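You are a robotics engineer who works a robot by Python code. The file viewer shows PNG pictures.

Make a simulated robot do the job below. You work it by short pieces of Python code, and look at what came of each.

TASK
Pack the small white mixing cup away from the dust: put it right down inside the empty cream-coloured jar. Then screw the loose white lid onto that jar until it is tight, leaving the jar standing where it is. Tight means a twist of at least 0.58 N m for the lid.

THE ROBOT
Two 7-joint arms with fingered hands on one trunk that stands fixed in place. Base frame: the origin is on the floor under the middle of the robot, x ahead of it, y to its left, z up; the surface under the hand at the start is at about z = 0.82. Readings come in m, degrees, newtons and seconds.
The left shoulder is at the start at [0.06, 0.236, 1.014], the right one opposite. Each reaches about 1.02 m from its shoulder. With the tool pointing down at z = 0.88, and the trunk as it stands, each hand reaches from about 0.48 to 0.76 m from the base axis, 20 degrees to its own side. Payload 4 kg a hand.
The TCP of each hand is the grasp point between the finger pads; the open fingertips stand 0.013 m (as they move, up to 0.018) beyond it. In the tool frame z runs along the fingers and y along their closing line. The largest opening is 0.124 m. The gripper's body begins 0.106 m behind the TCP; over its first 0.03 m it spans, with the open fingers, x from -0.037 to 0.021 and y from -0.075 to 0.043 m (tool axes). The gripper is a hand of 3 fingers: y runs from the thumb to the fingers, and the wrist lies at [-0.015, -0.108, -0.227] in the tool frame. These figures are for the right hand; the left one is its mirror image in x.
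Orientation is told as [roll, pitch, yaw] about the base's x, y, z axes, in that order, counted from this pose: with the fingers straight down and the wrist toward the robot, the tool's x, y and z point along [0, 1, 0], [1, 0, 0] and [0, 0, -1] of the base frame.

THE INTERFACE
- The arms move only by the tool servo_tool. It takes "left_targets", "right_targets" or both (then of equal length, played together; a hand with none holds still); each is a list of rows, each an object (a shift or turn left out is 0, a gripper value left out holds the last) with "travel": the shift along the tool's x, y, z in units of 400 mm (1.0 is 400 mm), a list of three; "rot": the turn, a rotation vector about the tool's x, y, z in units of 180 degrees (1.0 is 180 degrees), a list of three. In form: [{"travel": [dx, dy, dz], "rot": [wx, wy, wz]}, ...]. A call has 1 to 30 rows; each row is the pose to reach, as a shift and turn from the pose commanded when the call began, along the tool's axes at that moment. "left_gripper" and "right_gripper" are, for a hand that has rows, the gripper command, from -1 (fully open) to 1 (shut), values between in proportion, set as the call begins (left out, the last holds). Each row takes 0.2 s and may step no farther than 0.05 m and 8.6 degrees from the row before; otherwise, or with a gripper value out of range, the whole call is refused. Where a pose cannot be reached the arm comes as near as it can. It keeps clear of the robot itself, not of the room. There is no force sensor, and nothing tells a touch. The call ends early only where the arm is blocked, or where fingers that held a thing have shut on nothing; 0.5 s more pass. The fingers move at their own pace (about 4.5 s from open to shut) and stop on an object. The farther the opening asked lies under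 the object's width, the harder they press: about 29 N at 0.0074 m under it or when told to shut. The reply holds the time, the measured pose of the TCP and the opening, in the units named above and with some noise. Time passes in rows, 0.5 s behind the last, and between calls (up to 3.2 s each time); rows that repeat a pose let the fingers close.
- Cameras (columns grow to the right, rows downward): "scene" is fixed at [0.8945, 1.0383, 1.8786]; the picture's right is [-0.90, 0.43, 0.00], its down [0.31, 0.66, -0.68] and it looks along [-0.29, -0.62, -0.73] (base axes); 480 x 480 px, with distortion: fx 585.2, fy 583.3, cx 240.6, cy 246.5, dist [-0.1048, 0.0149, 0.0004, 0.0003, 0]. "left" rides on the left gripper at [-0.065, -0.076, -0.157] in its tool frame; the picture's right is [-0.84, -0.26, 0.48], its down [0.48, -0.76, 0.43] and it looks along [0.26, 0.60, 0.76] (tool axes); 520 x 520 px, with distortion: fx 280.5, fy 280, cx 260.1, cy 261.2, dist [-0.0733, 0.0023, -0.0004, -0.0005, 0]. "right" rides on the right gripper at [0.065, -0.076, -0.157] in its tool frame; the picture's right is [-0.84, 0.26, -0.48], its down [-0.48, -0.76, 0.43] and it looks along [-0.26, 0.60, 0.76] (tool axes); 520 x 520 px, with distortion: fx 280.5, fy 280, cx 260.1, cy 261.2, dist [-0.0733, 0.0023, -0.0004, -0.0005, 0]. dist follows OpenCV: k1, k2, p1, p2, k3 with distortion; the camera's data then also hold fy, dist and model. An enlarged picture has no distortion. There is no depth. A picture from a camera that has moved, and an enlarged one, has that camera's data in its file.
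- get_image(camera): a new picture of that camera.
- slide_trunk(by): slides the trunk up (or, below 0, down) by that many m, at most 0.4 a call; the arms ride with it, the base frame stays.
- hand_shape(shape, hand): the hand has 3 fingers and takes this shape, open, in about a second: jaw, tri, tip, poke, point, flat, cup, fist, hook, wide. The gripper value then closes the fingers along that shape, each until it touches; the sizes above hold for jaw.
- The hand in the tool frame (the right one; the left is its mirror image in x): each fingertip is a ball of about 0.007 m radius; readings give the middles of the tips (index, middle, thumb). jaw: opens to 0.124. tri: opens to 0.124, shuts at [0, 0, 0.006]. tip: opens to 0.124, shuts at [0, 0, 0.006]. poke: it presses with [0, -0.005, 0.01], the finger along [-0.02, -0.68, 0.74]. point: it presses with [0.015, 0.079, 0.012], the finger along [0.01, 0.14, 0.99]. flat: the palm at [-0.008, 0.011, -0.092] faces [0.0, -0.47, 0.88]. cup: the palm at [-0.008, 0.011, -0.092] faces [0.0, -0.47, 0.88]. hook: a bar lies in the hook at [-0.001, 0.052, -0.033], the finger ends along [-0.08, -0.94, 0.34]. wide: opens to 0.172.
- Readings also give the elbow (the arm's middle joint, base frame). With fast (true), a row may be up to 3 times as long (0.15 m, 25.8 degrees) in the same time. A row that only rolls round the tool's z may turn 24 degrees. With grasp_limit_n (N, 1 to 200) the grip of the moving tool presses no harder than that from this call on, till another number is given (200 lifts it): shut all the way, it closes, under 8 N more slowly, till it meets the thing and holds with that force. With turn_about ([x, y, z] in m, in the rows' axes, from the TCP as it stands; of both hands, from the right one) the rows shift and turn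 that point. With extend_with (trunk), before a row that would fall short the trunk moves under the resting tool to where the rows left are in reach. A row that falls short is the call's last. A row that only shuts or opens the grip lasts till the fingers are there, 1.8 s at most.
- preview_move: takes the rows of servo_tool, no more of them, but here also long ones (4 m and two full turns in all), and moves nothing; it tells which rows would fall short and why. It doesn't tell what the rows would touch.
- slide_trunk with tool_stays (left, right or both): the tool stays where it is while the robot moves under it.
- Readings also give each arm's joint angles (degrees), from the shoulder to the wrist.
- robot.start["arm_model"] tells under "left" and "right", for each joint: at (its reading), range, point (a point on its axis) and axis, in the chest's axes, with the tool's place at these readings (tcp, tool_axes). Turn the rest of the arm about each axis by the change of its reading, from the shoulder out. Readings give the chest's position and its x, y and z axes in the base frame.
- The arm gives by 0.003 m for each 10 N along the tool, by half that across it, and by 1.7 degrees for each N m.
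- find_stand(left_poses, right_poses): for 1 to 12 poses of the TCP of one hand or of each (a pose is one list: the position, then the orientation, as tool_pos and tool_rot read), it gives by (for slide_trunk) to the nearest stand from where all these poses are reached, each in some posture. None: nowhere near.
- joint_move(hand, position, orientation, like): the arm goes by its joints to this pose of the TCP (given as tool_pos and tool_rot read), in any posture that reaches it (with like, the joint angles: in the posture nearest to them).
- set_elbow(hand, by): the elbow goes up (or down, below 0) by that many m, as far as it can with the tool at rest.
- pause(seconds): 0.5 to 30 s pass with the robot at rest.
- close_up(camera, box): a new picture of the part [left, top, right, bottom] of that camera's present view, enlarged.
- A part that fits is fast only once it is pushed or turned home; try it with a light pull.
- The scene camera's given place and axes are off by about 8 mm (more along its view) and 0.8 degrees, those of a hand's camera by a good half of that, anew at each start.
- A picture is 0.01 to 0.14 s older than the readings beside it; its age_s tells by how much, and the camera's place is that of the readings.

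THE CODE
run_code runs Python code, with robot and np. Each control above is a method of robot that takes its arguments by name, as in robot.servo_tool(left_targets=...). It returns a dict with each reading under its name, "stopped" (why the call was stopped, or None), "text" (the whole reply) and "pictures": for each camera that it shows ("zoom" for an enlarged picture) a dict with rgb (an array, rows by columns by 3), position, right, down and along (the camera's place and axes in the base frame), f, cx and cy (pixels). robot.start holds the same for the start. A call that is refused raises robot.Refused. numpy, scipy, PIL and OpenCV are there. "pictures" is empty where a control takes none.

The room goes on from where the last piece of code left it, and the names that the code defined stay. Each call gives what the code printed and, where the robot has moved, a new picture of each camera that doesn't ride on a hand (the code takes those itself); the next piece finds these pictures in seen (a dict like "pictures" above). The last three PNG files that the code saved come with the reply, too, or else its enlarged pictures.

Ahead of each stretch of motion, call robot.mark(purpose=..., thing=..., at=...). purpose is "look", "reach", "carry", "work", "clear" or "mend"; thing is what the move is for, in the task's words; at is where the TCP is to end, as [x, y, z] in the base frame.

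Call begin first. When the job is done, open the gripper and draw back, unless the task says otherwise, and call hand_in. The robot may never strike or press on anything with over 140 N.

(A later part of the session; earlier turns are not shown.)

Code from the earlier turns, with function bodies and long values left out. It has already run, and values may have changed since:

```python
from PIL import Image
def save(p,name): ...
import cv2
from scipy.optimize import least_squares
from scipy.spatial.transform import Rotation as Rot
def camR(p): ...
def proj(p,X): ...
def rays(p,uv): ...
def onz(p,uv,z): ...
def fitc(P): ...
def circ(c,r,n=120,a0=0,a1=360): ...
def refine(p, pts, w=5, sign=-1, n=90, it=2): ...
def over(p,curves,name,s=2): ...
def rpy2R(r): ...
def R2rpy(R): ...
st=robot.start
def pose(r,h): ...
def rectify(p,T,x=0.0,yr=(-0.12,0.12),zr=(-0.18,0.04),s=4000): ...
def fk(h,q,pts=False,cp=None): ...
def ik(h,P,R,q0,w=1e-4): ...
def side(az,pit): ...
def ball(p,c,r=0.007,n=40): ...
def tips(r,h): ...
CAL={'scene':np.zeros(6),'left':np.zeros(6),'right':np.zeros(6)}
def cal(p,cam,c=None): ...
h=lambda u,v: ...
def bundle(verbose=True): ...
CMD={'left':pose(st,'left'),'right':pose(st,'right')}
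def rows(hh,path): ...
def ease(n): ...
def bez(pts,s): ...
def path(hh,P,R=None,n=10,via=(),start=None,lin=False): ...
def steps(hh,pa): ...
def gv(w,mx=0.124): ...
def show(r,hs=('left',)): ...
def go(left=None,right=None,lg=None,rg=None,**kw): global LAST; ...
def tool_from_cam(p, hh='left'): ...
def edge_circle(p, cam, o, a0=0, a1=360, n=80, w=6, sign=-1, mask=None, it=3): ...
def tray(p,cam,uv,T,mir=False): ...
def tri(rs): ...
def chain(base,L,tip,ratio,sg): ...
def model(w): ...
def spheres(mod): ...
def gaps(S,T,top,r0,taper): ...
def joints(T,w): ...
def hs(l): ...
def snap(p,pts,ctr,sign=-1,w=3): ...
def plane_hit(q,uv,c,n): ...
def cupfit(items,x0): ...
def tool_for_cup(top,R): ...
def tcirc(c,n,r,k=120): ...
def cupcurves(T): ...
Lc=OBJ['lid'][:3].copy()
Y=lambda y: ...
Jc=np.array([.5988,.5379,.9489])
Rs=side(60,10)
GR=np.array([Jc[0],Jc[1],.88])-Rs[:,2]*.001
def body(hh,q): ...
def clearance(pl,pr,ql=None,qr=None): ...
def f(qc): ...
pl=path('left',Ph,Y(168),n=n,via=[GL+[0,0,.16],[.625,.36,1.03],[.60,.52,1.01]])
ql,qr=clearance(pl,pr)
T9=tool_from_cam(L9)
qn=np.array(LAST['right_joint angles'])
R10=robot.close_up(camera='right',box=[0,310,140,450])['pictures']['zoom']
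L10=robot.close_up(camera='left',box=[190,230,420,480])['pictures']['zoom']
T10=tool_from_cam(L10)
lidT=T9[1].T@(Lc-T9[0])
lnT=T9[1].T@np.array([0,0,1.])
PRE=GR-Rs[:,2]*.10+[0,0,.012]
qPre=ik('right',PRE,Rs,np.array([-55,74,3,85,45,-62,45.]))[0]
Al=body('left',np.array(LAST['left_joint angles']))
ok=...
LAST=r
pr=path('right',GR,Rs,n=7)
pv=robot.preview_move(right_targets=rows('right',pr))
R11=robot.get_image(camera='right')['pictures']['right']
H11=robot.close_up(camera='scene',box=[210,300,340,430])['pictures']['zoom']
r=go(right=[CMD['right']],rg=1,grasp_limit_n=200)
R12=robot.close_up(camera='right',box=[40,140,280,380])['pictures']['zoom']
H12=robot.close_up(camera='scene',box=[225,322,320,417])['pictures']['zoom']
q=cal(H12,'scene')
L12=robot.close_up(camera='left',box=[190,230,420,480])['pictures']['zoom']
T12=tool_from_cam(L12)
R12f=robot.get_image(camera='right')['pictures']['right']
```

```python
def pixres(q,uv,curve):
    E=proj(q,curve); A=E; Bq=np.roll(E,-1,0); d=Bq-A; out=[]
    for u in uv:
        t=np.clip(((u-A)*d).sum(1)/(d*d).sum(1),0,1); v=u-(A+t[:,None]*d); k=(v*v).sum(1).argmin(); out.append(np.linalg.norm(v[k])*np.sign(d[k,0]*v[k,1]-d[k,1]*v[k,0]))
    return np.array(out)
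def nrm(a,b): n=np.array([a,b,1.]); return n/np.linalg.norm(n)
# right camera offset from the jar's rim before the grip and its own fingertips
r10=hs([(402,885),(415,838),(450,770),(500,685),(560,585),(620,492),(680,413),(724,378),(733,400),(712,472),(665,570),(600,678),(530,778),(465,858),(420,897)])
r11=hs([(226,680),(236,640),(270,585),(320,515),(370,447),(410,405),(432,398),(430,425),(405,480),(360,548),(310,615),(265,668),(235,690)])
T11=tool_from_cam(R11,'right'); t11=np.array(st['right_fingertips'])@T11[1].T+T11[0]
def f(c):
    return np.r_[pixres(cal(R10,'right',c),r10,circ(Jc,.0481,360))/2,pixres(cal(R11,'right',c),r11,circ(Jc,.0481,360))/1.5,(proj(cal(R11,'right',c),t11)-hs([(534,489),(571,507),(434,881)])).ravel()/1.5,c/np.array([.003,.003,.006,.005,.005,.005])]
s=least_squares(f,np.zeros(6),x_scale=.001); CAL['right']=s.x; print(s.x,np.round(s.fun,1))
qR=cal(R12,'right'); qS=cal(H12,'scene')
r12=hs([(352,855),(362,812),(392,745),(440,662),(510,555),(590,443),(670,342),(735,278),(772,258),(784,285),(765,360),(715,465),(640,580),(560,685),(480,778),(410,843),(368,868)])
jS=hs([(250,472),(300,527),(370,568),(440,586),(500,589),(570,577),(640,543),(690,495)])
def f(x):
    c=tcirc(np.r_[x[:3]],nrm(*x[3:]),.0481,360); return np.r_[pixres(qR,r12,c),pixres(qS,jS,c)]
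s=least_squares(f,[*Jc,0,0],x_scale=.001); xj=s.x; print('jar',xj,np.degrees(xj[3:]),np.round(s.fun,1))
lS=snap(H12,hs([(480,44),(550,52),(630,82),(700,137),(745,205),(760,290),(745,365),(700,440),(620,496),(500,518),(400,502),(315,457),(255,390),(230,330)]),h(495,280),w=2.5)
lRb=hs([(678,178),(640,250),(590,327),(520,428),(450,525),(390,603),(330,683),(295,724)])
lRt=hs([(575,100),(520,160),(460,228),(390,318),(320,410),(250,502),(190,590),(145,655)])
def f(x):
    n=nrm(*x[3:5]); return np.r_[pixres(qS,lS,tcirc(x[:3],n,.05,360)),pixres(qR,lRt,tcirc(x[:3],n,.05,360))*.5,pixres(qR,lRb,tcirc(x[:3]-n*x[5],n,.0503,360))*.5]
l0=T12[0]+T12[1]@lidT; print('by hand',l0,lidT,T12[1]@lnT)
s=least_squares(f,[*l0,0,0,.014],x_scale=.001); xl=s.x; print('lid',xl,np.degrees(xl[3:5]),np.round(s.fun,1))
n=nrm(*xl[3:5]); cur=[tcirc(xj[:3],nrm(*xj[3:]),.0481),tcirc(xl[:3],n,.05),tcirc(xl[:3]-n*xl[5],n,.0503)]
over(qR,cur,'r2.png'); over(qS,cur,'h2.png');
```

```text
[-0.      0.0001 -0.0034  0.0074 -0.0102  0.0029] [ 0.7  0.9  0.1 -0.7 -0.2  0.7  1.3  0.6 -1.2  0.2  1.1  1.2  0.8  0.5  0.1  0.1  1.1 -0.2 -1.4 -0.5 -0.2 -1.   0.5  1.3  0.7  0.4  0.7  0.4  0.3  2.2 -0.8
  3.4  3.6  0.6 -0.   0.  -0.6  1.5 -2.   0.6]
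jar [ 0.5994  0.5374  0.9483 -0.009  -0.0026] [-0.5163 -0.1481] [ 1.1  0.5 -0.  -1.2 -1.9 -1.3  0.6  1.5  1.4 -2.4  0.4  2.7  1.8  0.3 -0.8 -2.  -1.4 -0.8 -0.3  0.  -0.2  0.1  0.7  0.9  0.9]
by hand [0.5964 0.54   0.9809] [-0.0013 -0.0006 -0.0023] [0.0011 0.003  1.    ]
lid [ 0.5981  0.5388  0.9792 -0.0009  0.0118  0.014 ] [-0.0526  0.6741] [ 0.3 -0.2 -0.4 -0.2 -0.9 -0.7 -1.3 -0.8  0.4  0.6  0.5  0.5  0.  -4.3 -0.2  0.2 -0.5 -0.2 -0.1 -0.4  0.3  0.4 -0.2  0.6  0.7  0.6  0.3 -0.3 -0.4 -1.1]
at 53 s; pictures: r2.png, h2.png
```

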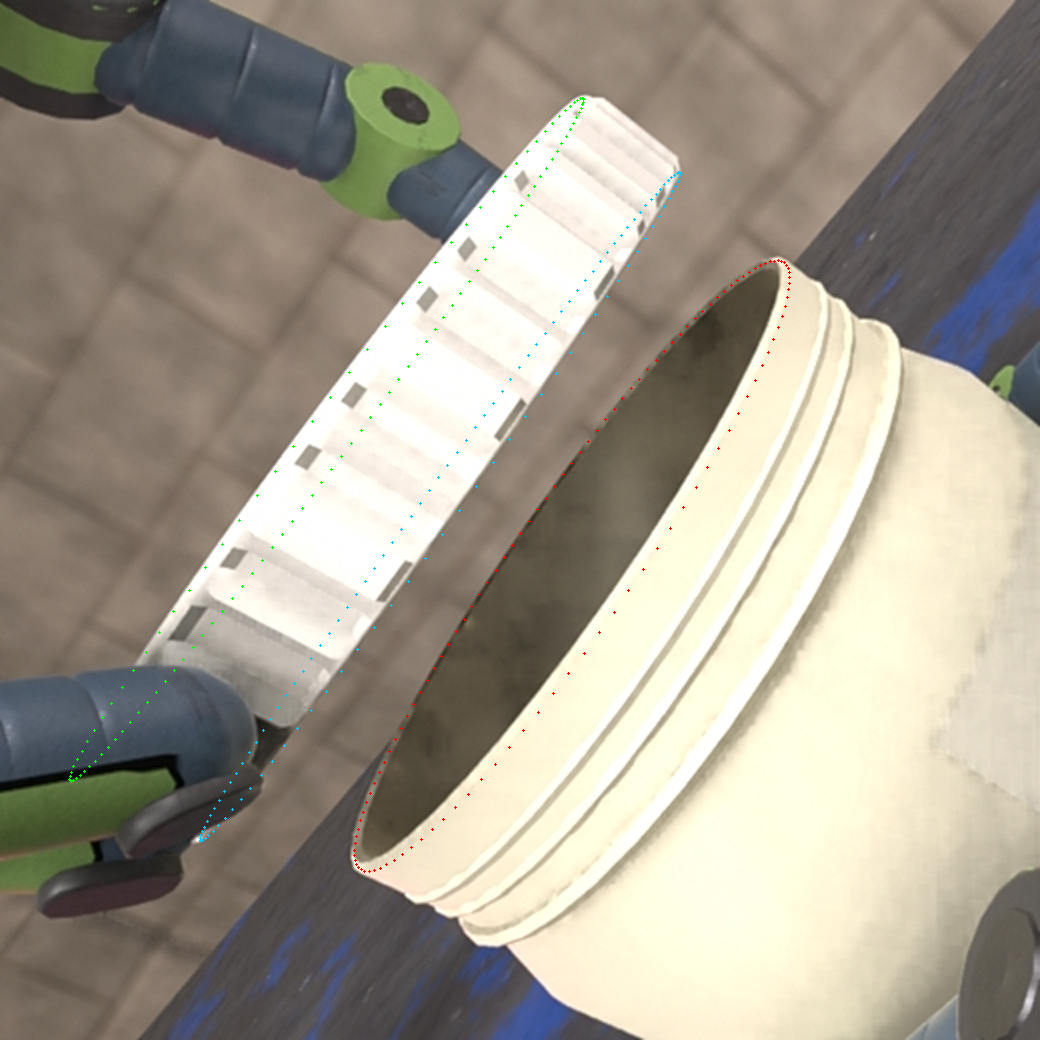

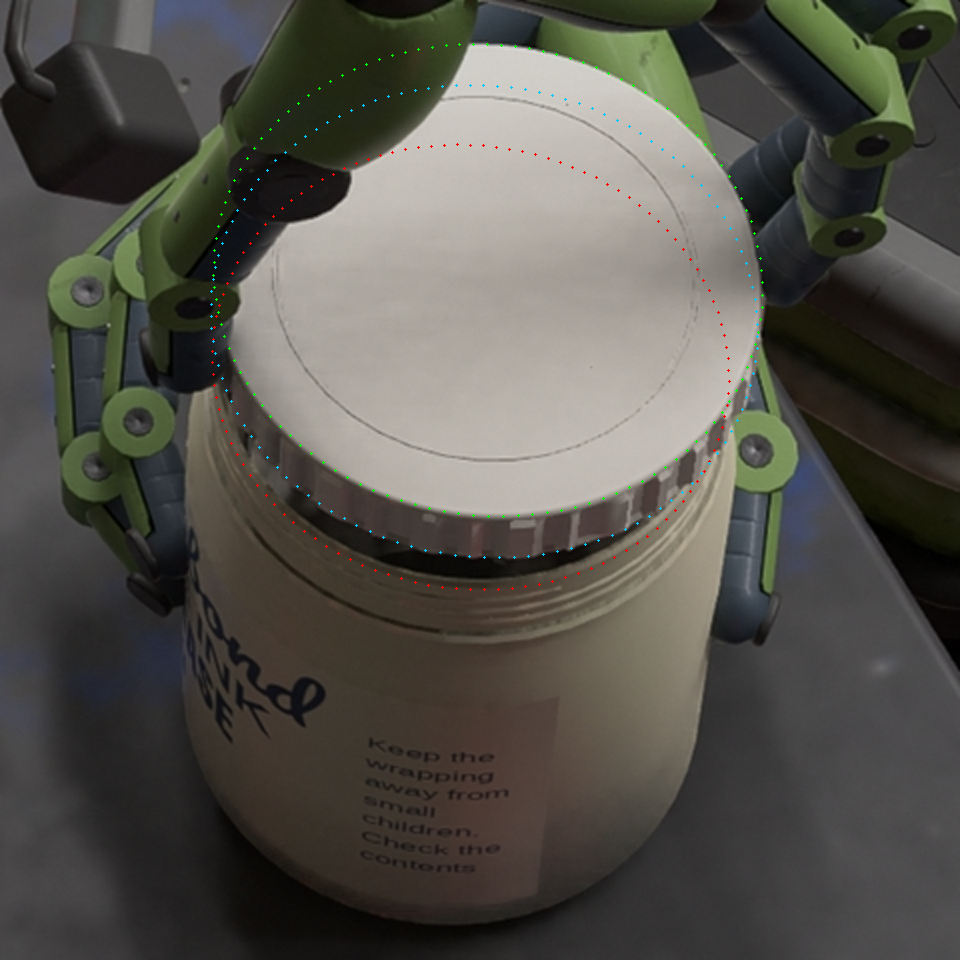

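```python
P1=CMD['left'][0]+[.0017,-.0014,-.0205]
robot.mark(purpose='carry',thing='loose white lid',at=[P1[0],P1[1],.952])
r=go(left=path('left',P1,n=4,via=[P1+[0,0,.01]]))
def lookpair(tag=''):
    global Rz,Lz,Hz,Tz
    Rz=robot.close_up(camera='right',box=[40,140,280,380])['pictures']['zoom']
    Lz=robot.close_up(camera='left',box=[190,230,420,480])['pictures']['zoom']; Tz=tool_from_cam(Lz); print('cam pose',Tz[0],R2rpy(Tz[1]))
    d=np.array([.0017,-.0014,CMD['left'][0][2]-.978]); n=nrm(*xl[3:5])
    q=dict(qR); q['rgb']=Rz['rgb']
    over(q,[tcirc(xj[:3],nrm(*xj[3:]),.0481),tcirc(xl[:3]+d,n,.05),tcirc(xl[:3]+d-n*xl[5],n,.0503)],'r2.png')
    over(cal(Lz,'left'),[tcirc(Tz[0]+Tz[1]@lidT,Tz[1]@lnT,.05)],'l2.png')
lookpair()
```

```text
t 54.6 stopped None
left pos [0.6009, 0.5361, 0.9572] cmd [0.6005 0.5365 0.9575] rot [0.0, -0.1, 167.8] cmd [  0.   0. 168.] w 0.0949
   tips [[-0.0076, 0.0535, 0.005], [0.0089, 0.0555, 0.0043], [-0.0011, -0.0555, 0.0052]] q [4.7, 43.1, -23.5, 57.4, -22.8, 105.8, 147.1]
cam pose [0.5992 0.5365 0.9572] [ -0.2433  -0.1353 167.7599]
at 55 s; pictures: scene, r2.png, l2.png
```

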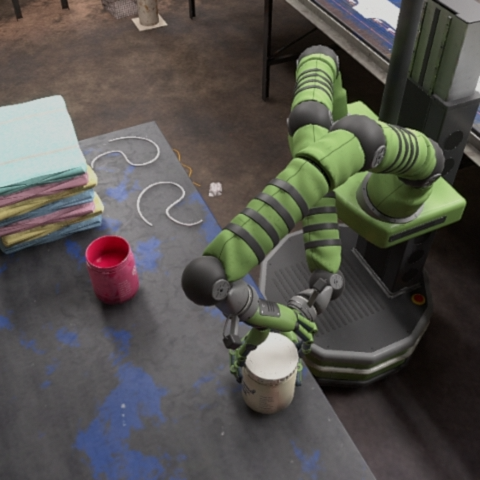

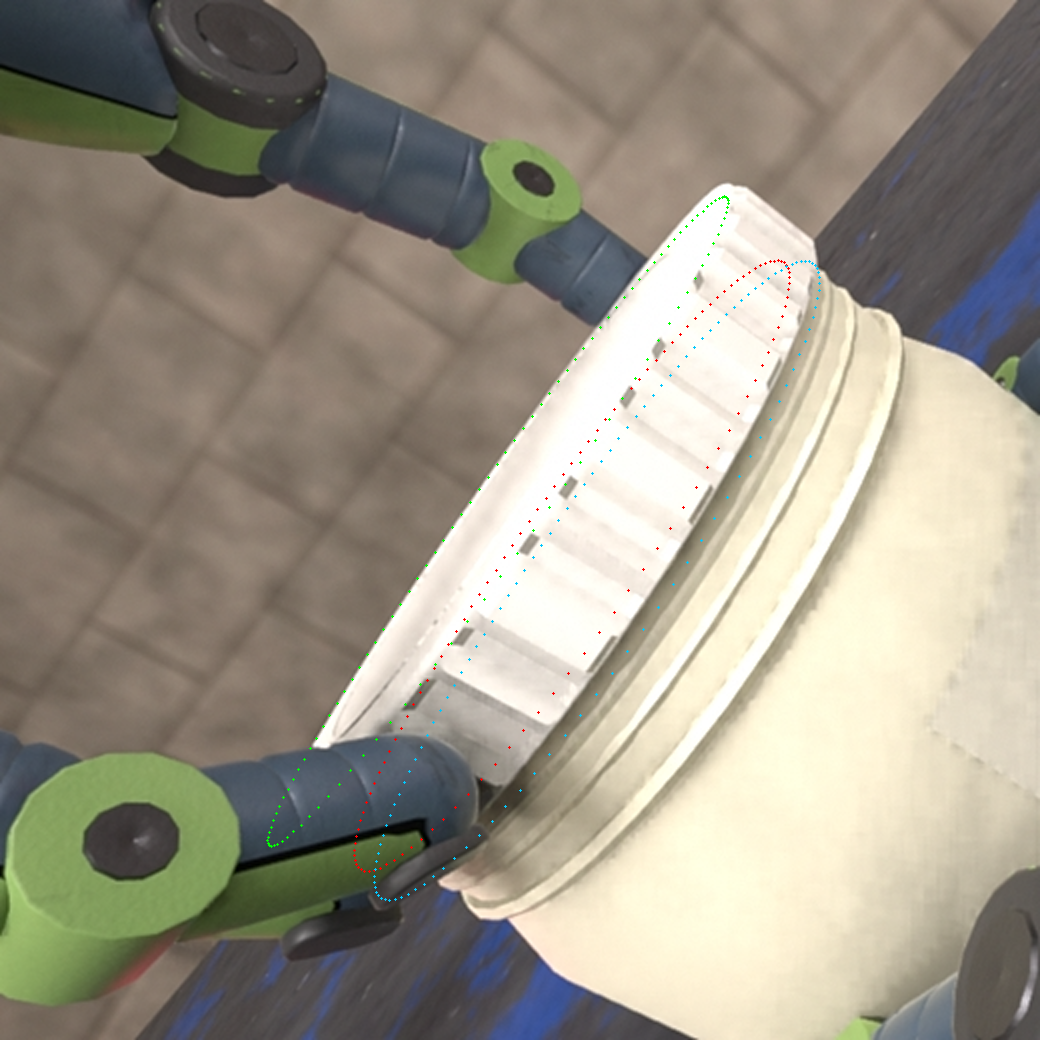

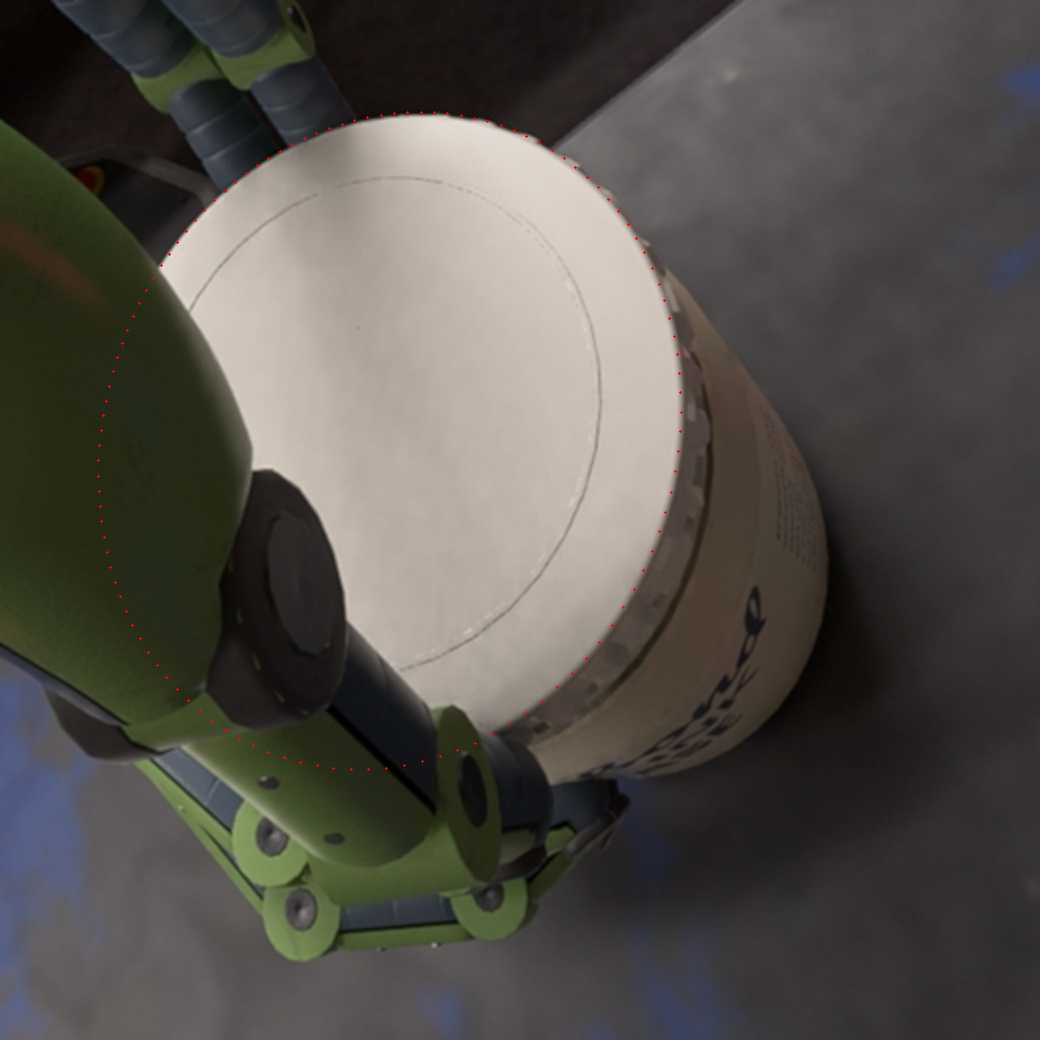

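```python
H13=robot.close_up(camera='scene',box=[225,322,320,417])['pictures']['zoom']
d=np.array([.0017,-.0014,-.0205]); n=nrm(*xl[3:5])
over(cal(H13,'scene'),[tcirc(xl[:3]+d,n,.05),tcirc(xl[:3]+d-n*xl[5],n,.0503)],'h2.png')
def shift(a,b,box,m=25):
    x0,y0,x1,y1=box; ga=np.asarray(a['rgb']).astype(np.float32).mean(2); gb=np.asarray(b['rgb']).astype(np.float32).mean(2)
    X0,Y0=max(0,x0-m),max(0,y0-m); R=cv2.matchTemplate(gb[Y0:y1+m,X0:x1+m],ga[y0:y1,x0:x1],cv2.TM_CCOEFF_NORMED); j,i=np.unravel_index(R.argmax(),R.shape)
    sub=lambda l,c,r:0.5*(l-r)/(l-2*c+r)
    dx=sub(*R[j,i-1:i+2]) if 0<i<R.shape[1]-1 else 0; dy=sub(*R[j-1:j+2,i]) if 0<j<R.shape[0]-1 else 0
    return np.array([i+dx+X0-x0,j+dy+Y0-y0,R.max()])
print('text',shift(H12,H13,(175,360,260,440)),'logo',shift(H12,H13,(110,325,165,370)),'neck',shift(H12,H13,(160,305,300,330)))
print('bg right',shift(R12,Rz,(440,60,500,160)),shift(R12,Rz,(280,10,380,60)))
lS2=snap(H13,proj(qS,circ(xl[:3]+d,.05,16,-10,250)),proj(qS,xl[:3]+d)[0],w=6); print(fitc(onz(qS,lS2,xl[2]-.0205)))
A=robot.close_up(camera='right',box=[190,170,270,250])['pictures']['zoom']; over(A,[],'a.png')
R13f=robot.get_image(camera='right')['pictures']['right']; Image.fromarray(np.hstack([over(R12f,[],None),over(R13f,[],None)])).save('b.png')
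```

```text
text [-7.0142  1.5184  0.9175] logo [-6.6768  0.6868  0.9464] neck [-6.036   1.8152  0.8991]
bg right [ 2.9875 -3.2281  0.9754] [-10.3669  14.3771   0.4899]
(np.float64(0.6010589609426205), np.float64(0.5376894707163964), np.float64(0.05004927180888786), np.float64(0.0006099270280251666))
at 55 s; pictures: h2.png, a.png
```

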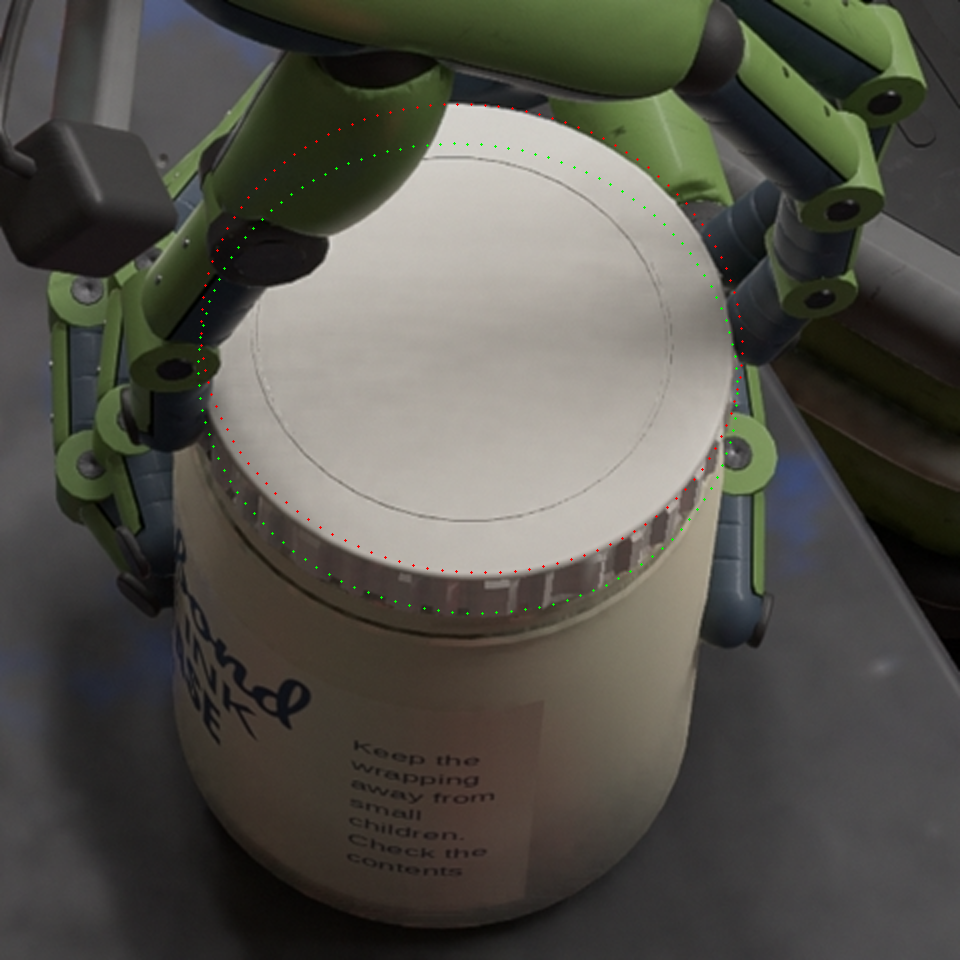

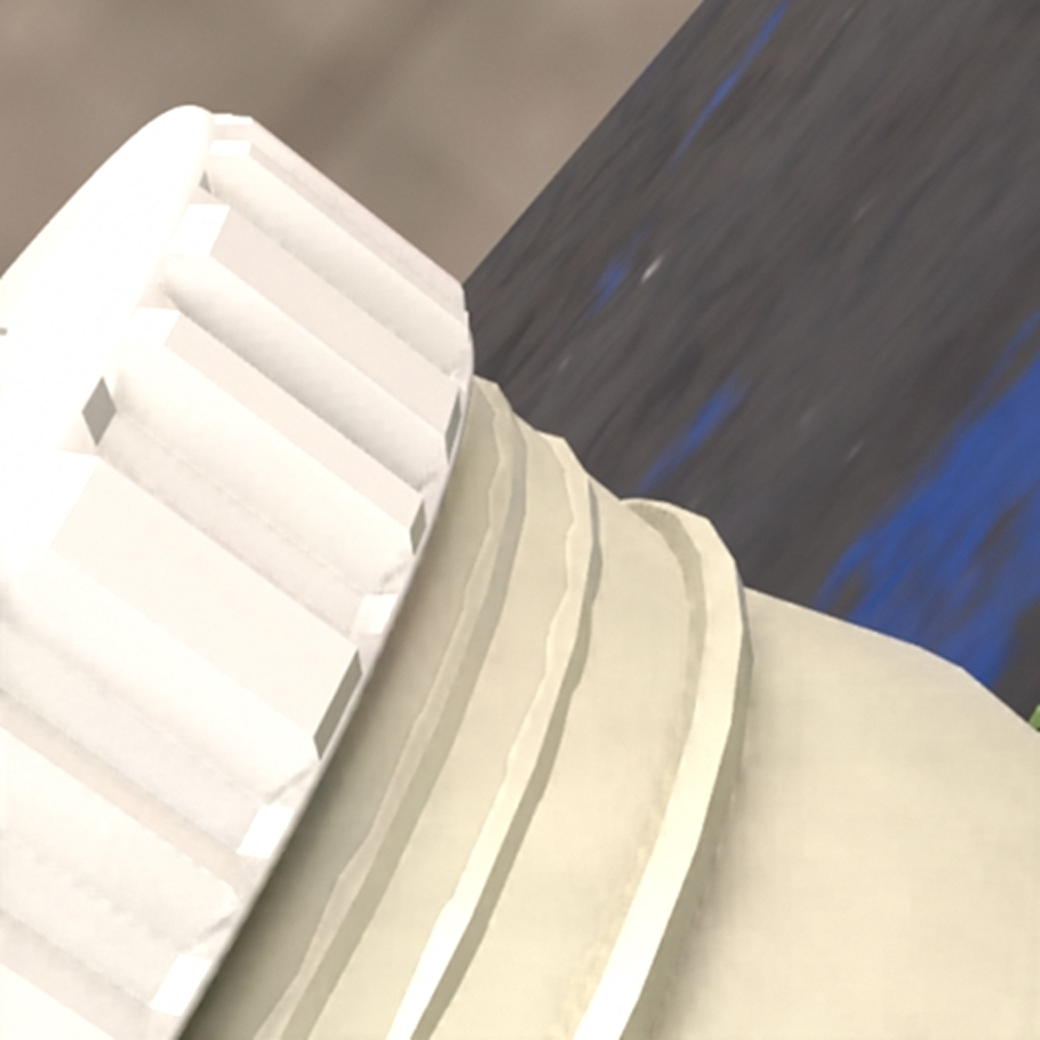

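```python
Rprev,Lprev=Rz,Lz
P2=CMD['left'][0]+[.0006,-.0004,-.0065]
r=go(left=path('left',P2,n=3)); show(r,('right',))
lookpair()
H14=robot.close_up(camera='scene',box=[225,322,320,417])['pictures']['zoom']
print('text',shift(H13,H14,(170,360,260,440)),'lid',shift(H13,H14,(170,270,300,300)))
print('bg right',shift(Rprev,Rz,(440,60,500,160)),'lid in hand',shift(Lprev,Lz,(290,90,345,300)))
A=robot.close_up(camera='right',box=[190,170,270,250])['pictures']['zoom']; over(A,[],'a.png');
```

```text
t 55.5 stopped None
left pos [0.6003, 0.5363, 0.9536] cmd [0.6011 0.5361 0.951 ] rot [-0.1, -0.1, 167.8] cmd [  0.   0. 168.] w 0.0943
   tips [[-0.0076, 0.0535, 0.005], [0.0093, 0.0541, 0.0044], [-0.0011, -0.0555, 0.0052]] q [4.7, 43.3, -23.5, 57.8, -22.7, 105.3, 147.4]
t 55.5 stopped None
right pos [0.5986, 0.5381, 0.8789] cmd [0.5983 0.537  0.8802] rot [80.0, -0.4, -29.9] cmd [ 80.   0. -30.] w 0.1046
   tips [[0.0076, 0.0582, 0.0042], [-0.0086, 0.0583, 0.0047], [0.0006, -0.0513, 0.0067]] q [-56.2, 90.0, 6.1, 54.6, 49.9, -53.0, 32.8]
cam pose [0.6001 0.5362 0.952 ] [ -0.1819  -0.0938 167.7364]
text [-0.0414 -0.7885  0.9767] lid [-1.6632  2.2328  0.9959]
bg right [1.7186 0.5668 0.9823] lid in hand [-1.0887 -0.2906  0.9964]
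at 56 s; pictures: scene, r2.png, l2.png, a.png
```

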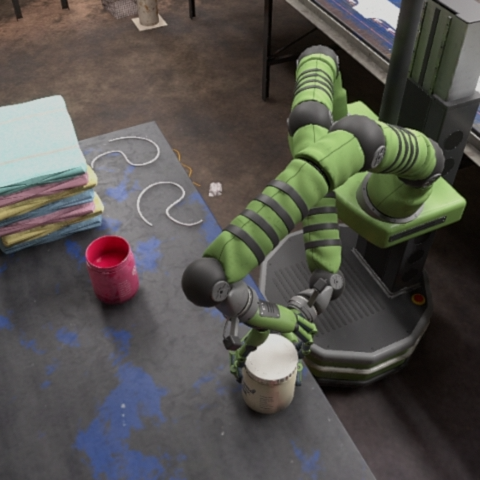

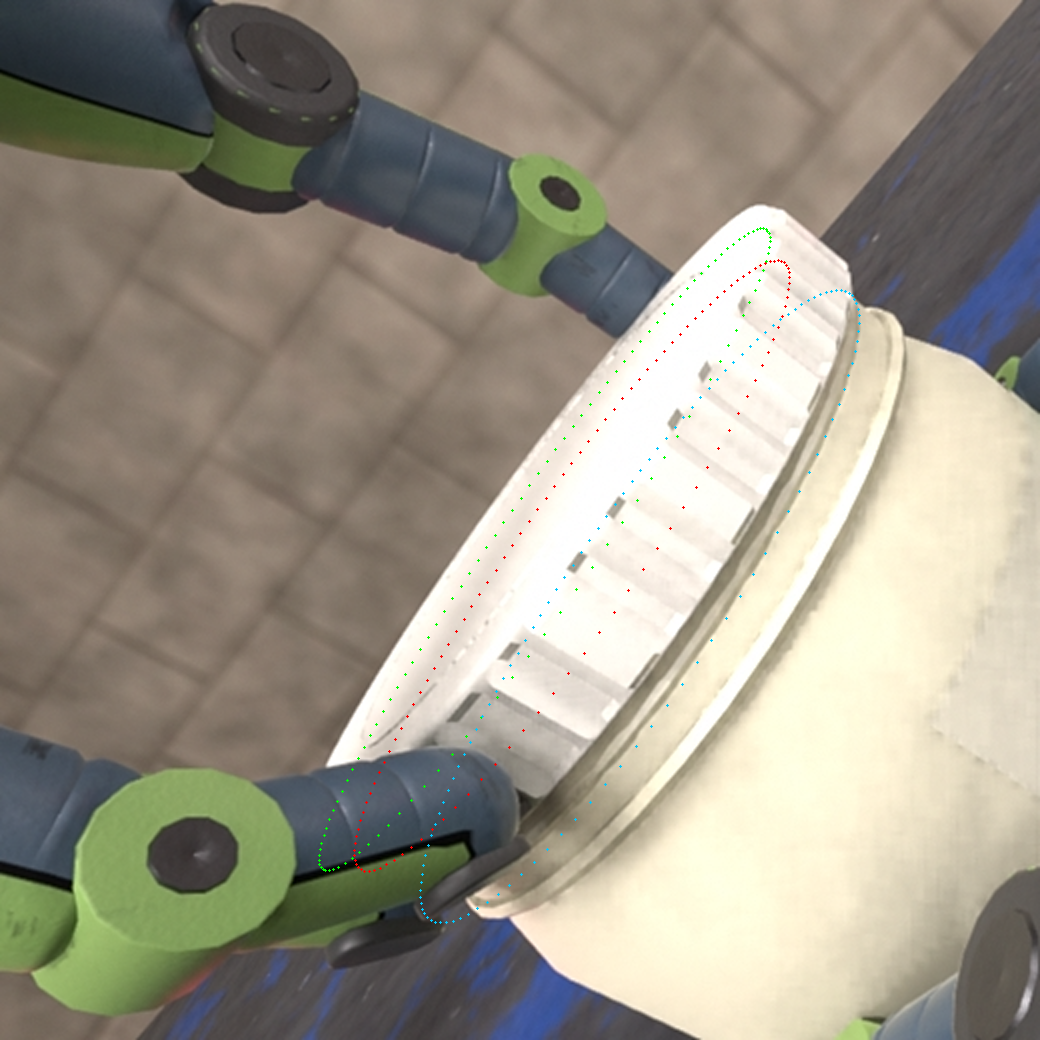

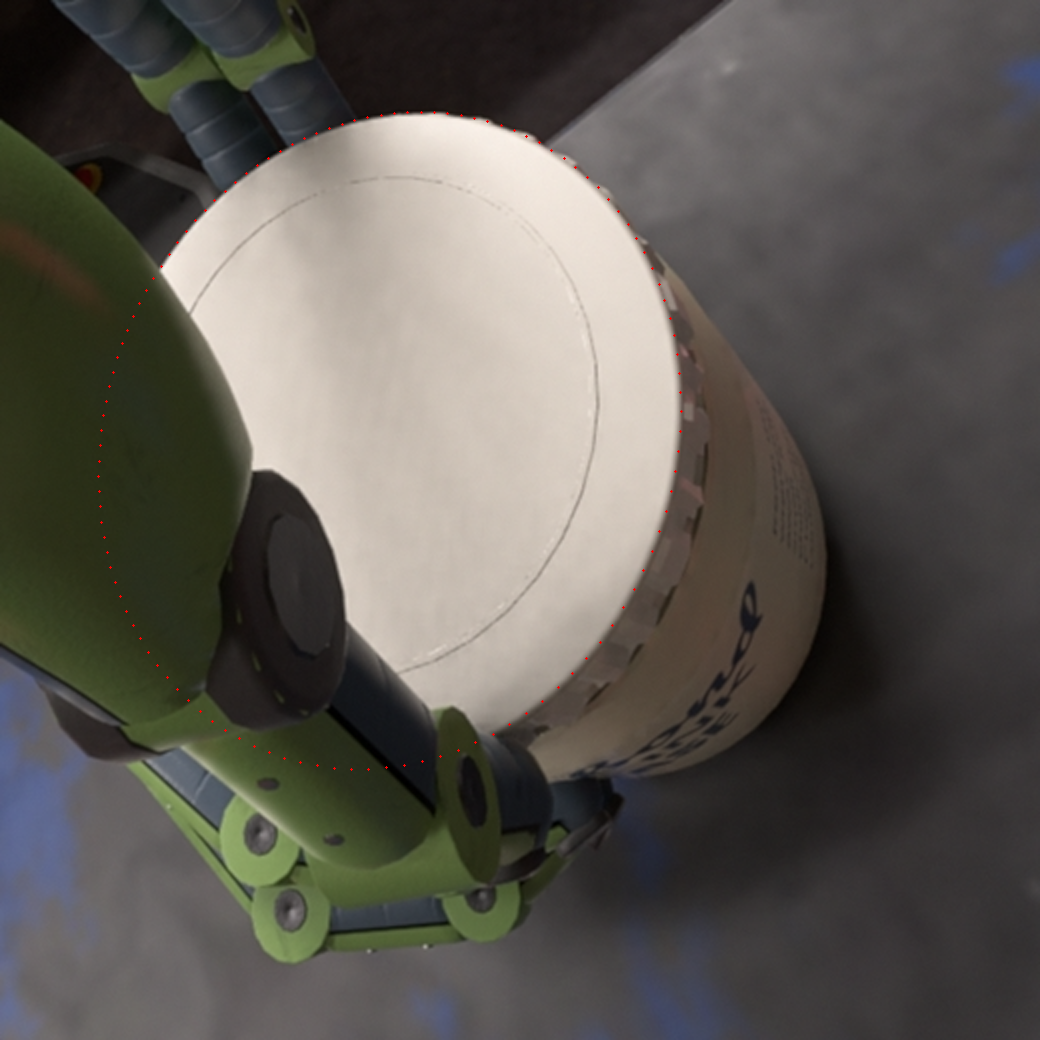

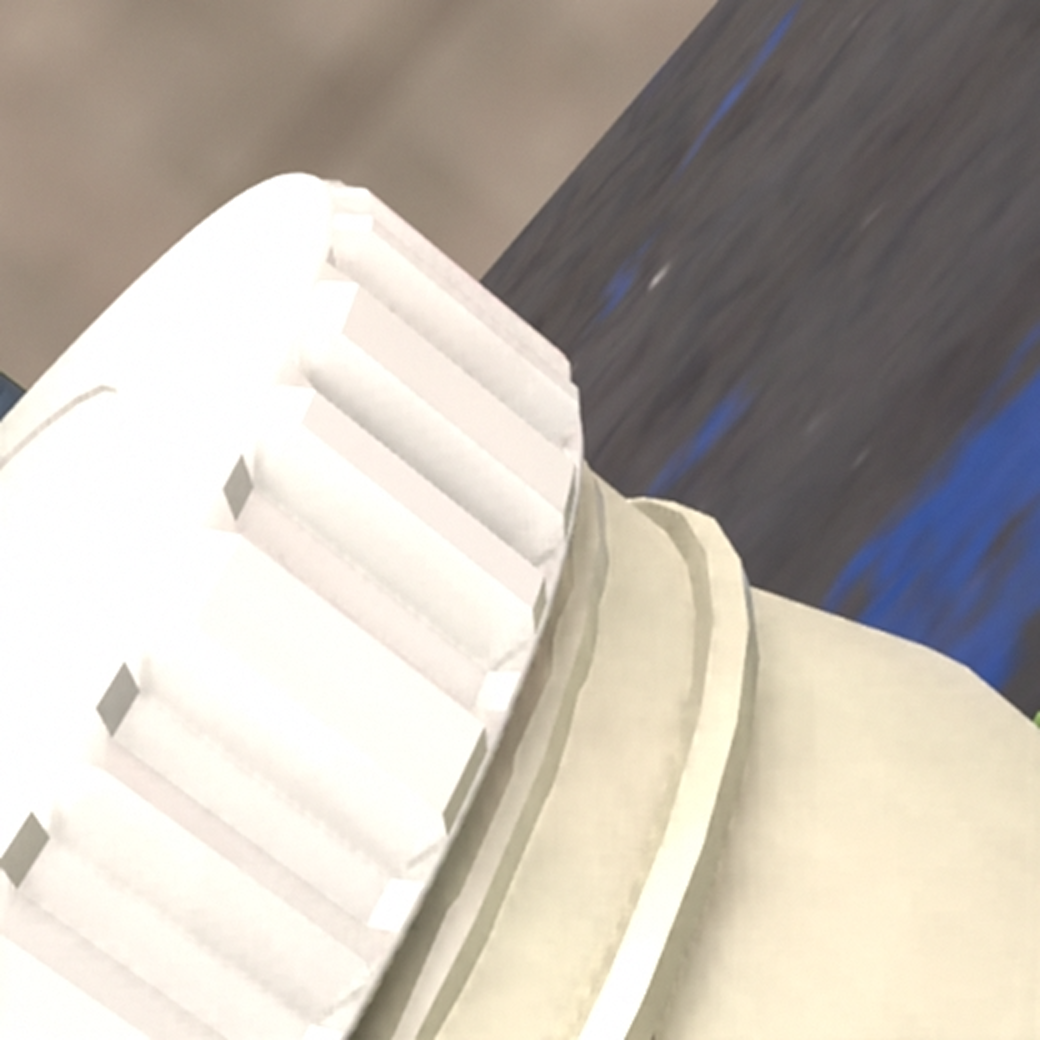

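```python
off=np.array([lidT[0],lidT[1],0]); AX=CMD['left'][0]+CMD['left'][1]@off; Z0s=CMD['left'][0][2]; print(AX)
def scr(y,z=None):
    R=Y(y); P=AX-R@off; P[2]=Z0s-(168-y)/360*.0028 if z is None else z; return (P,R)
pa=[scr(y) for y in np.linspace(168,-72,30)[1:]]
print(steps('left',pa)); pv=robot.preview_move(left_targets=rows('left',pa)); print(pv['text']); assert 'every row' in pv['text']
Rseat,Lseat,Aseat=Rz,Lz,A; Rfseat=robot.get_image(camera='right')['pictures']['right']
robot.mark(purpose='work',thing='loose white lid',at=pa[-1][0].tolist())
r=go(left=pa); show(r,('right',))
lookpair()
H15=robot.close_up(camera='scene',box=[225,322,320,417])['pictures']['zoom']
print('text',shift(H14,H15,(170,360,260,440)))
print('bg right',shift(Rseat,Rz,(440,60,500,160)),'lid in hand',shift(Lseat,Lz,(290,90,345,300)))
A=robot.close_up(camera='right',box=[190,170,270,250])['pictures']['zoom']; over(A,[],'a.png');
```

```text
[0.602  0.5373 0.951 ]
(np.float64(0.0002198002877015362), np.float64(8.275862068965534))
left hand would fall short: row 22, 23, 24, 25, 26, 27, 28, 29 (row 22: joint 6, 7 at its end (1 is at the shoulder); short by 0.001 m and 146.0 degrees; another posture of the arm reaches the last pose; with extend_with the robot looks for a place from which the rows are in reach)
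left fingertips at the last pose, as now bent (base frame): [[0.612, 0.484, 0.943], [0.628, 0.488, 0.945], [0.584, 0.589, 0.944]]
Traceback (most recent call last):
  File "code38", line 6, in <module>
    print(steps('left',pa)); pv=robot.preview_move(left_targets=rows('left',pa)); print(pv['text']); assert 'every row' in pv['text']
                                                                                                            ^^^^^^^^^^^^^^^^^^^^^^^^^
AssertionError
at 56 s; pictures: scene
```

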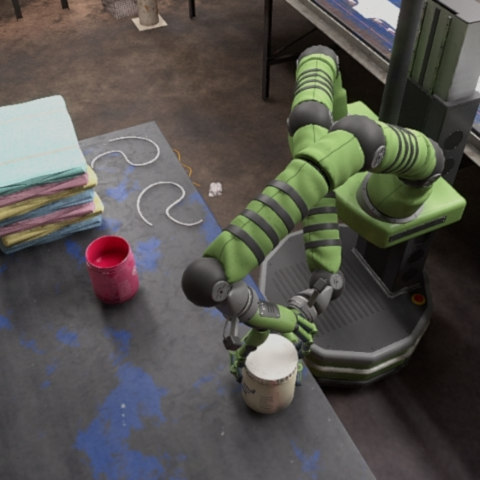

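```python
def rows(hh,path):
    P0,R0=CMD[hh]; out=[]; prev=np.zeros(3)
    for P,R in path:
        v=Rot.from_matrix(R0.T@R).as_rotvec(); a=np.linalg.norm(v)
        if a>1e-6:
            v2=v*(1-2*np.pi/a)
            if np.linalg.norm(v2-prev)<np.linalg.norm(v-prev): v=v2
        prev=v; out.append({'travel':(R0.T@(P-P0)/0.4).tolist(),'rot':(v/np.pi).tolist()})
    return out
print(rows('left',pa)[-1])
print(robot.preview_move(left_targets=rows('left',pa))['text'])
print(robot.preview_move(left_targets=rows('left',[scr(y) for y in np.linspace(168,-132,31)[1:]]))['text'])
q=np.array(LAST['left_joint angles'])
for T in pa[::2]:
    q=ik('left',*T,q)[0]; print(round(R2rpy(T[1])[2]),np.round(q))
```

```text
{'travel': [-0.0035842666838722627, -0.005188182678879965, 0.004666666666666708], 'rot': [0.0, 0.0, 1.3333333333333333]}
every row is in reach
left fingertips at the last pose, as now bent (base frame): [[0.612, 0.484, 0.943], [0.628, 0.488, 0.945], [0.584, 0.589, 0.944]]
every row is in reach
left fingertips at the last pose, as now bent (base frame): [[0.56, 0.501, 0.943], [0.572, 0.489, 0.944], [0.639, 0.578, 0.943]]
160 [  4.  42. -23.  61. -27. 101. 142.]
143 [  2.  38. -21.  69. -35.  92. 132.]
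127 [  0.  34. -20.  78. -43.  83. 123.]
110 [ -0.  29. -19.  86. -50.  73. 115.]
94 [  0.  25. -17.  92. -57.  63. 106.]
77 [  2.  20. -16.  98. -62.  52.  95.]
60 [  5.  17. -14. 102. -64.  41.  82.]
44 [ 11.  15. -11. 104. -60.  30.  63.]
27 [ 23.  14.  -1. 103. -45.  22.  33.]
11 [ 43.  15.  19. 101. -24.  22.  -4.]
-6 [ 58.  19.  35.  97. -11.  29. -33.]
-22 [ 65.  24.  44.  91.  -7.  39. -52.]
-39 [ 66.  30.  49.  84.  -7.  52. -66.]
-55 [ 64.  35.  51.  76. -10.  65. -78.]
-72 [ 60.  41.  52.  67. -13.  79. -89.]
at 56 s; pictures: scene
```

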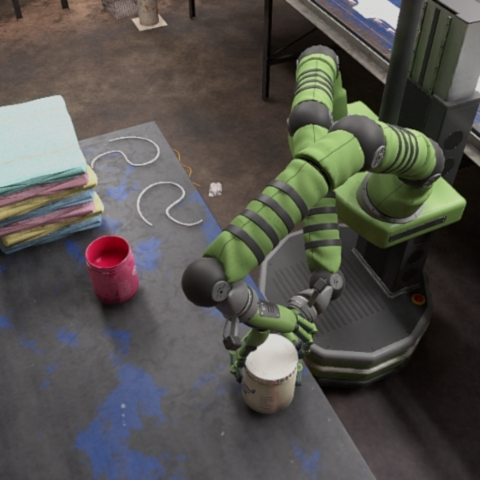

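```python
Rseat,Lseat,Aseat=Rz,Lz,A; Rfseat=robot.get_image(camera='right')['pictures']['right']
robot.mark(purpose='work',thing='loose white lid',at=pa[-1][0].tolist())
r=go(left=pa); show(r,('right',))
lookpair()
H15=robot.close_up(camera='scene',box=[225,322,320,417])['pictures']['zoom']
print('text',shift(H14,H15,(170,360,260,440)))
print('bg right',shift(Rseat,Rz,(440,60,500,160)),'lid in hand',shift(Lseat,Lz,(290,90,345,300)))
A=robot.close_up(camera='right',box=[190,170,270,250])['pictures']['zoom']; over(A,[],'a.png');
```

```text
t 61.9 stopped None
left pos [0.6021, 0.5366, 0.9506] cmd [0.6034 0.5371 0.9491] rot [0.1, -0.2, -71.5] cmd [  0.   0. -72.] w 0.0953
   tips [[-0.008, 0.0538, 0.0051], [0.0089, 0.0563, 0.0048], [0.0001, -0.0544, 0.0049]] q [58.1, 37.9, 47.0, 68.5, -8.7, 77.7, -91.6]
t 61.9 stopped None
right pos [0.5986, 0.5379, 0.879] cmd [0.5983 0.537  0.8802] rot [79.9, -0.1, -30.1] cmd [ 80.   0. -30.] w 0.1046
   tips [[0.008, 0.057, 0.0048], [-0.0086, 0.0575, 0.0055], [0.0011, -0.0513, 0.0062]] q [-56.1, 90.0, 6.1, 54.5, 50.0, -53.0, 32.7]
cam pose [0.6012 0.5359 0.9504] [ -0.1868  -0.1274 -71.7835]
text [-1.2084  1.0564  0.9626]
bg right [-1.5461  0.9655  0.8861] lid in hand [ 1.2393 -3.5101  0.7716]
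at 62 s; pictures: scene, r2.png, l2.png, a.png
```

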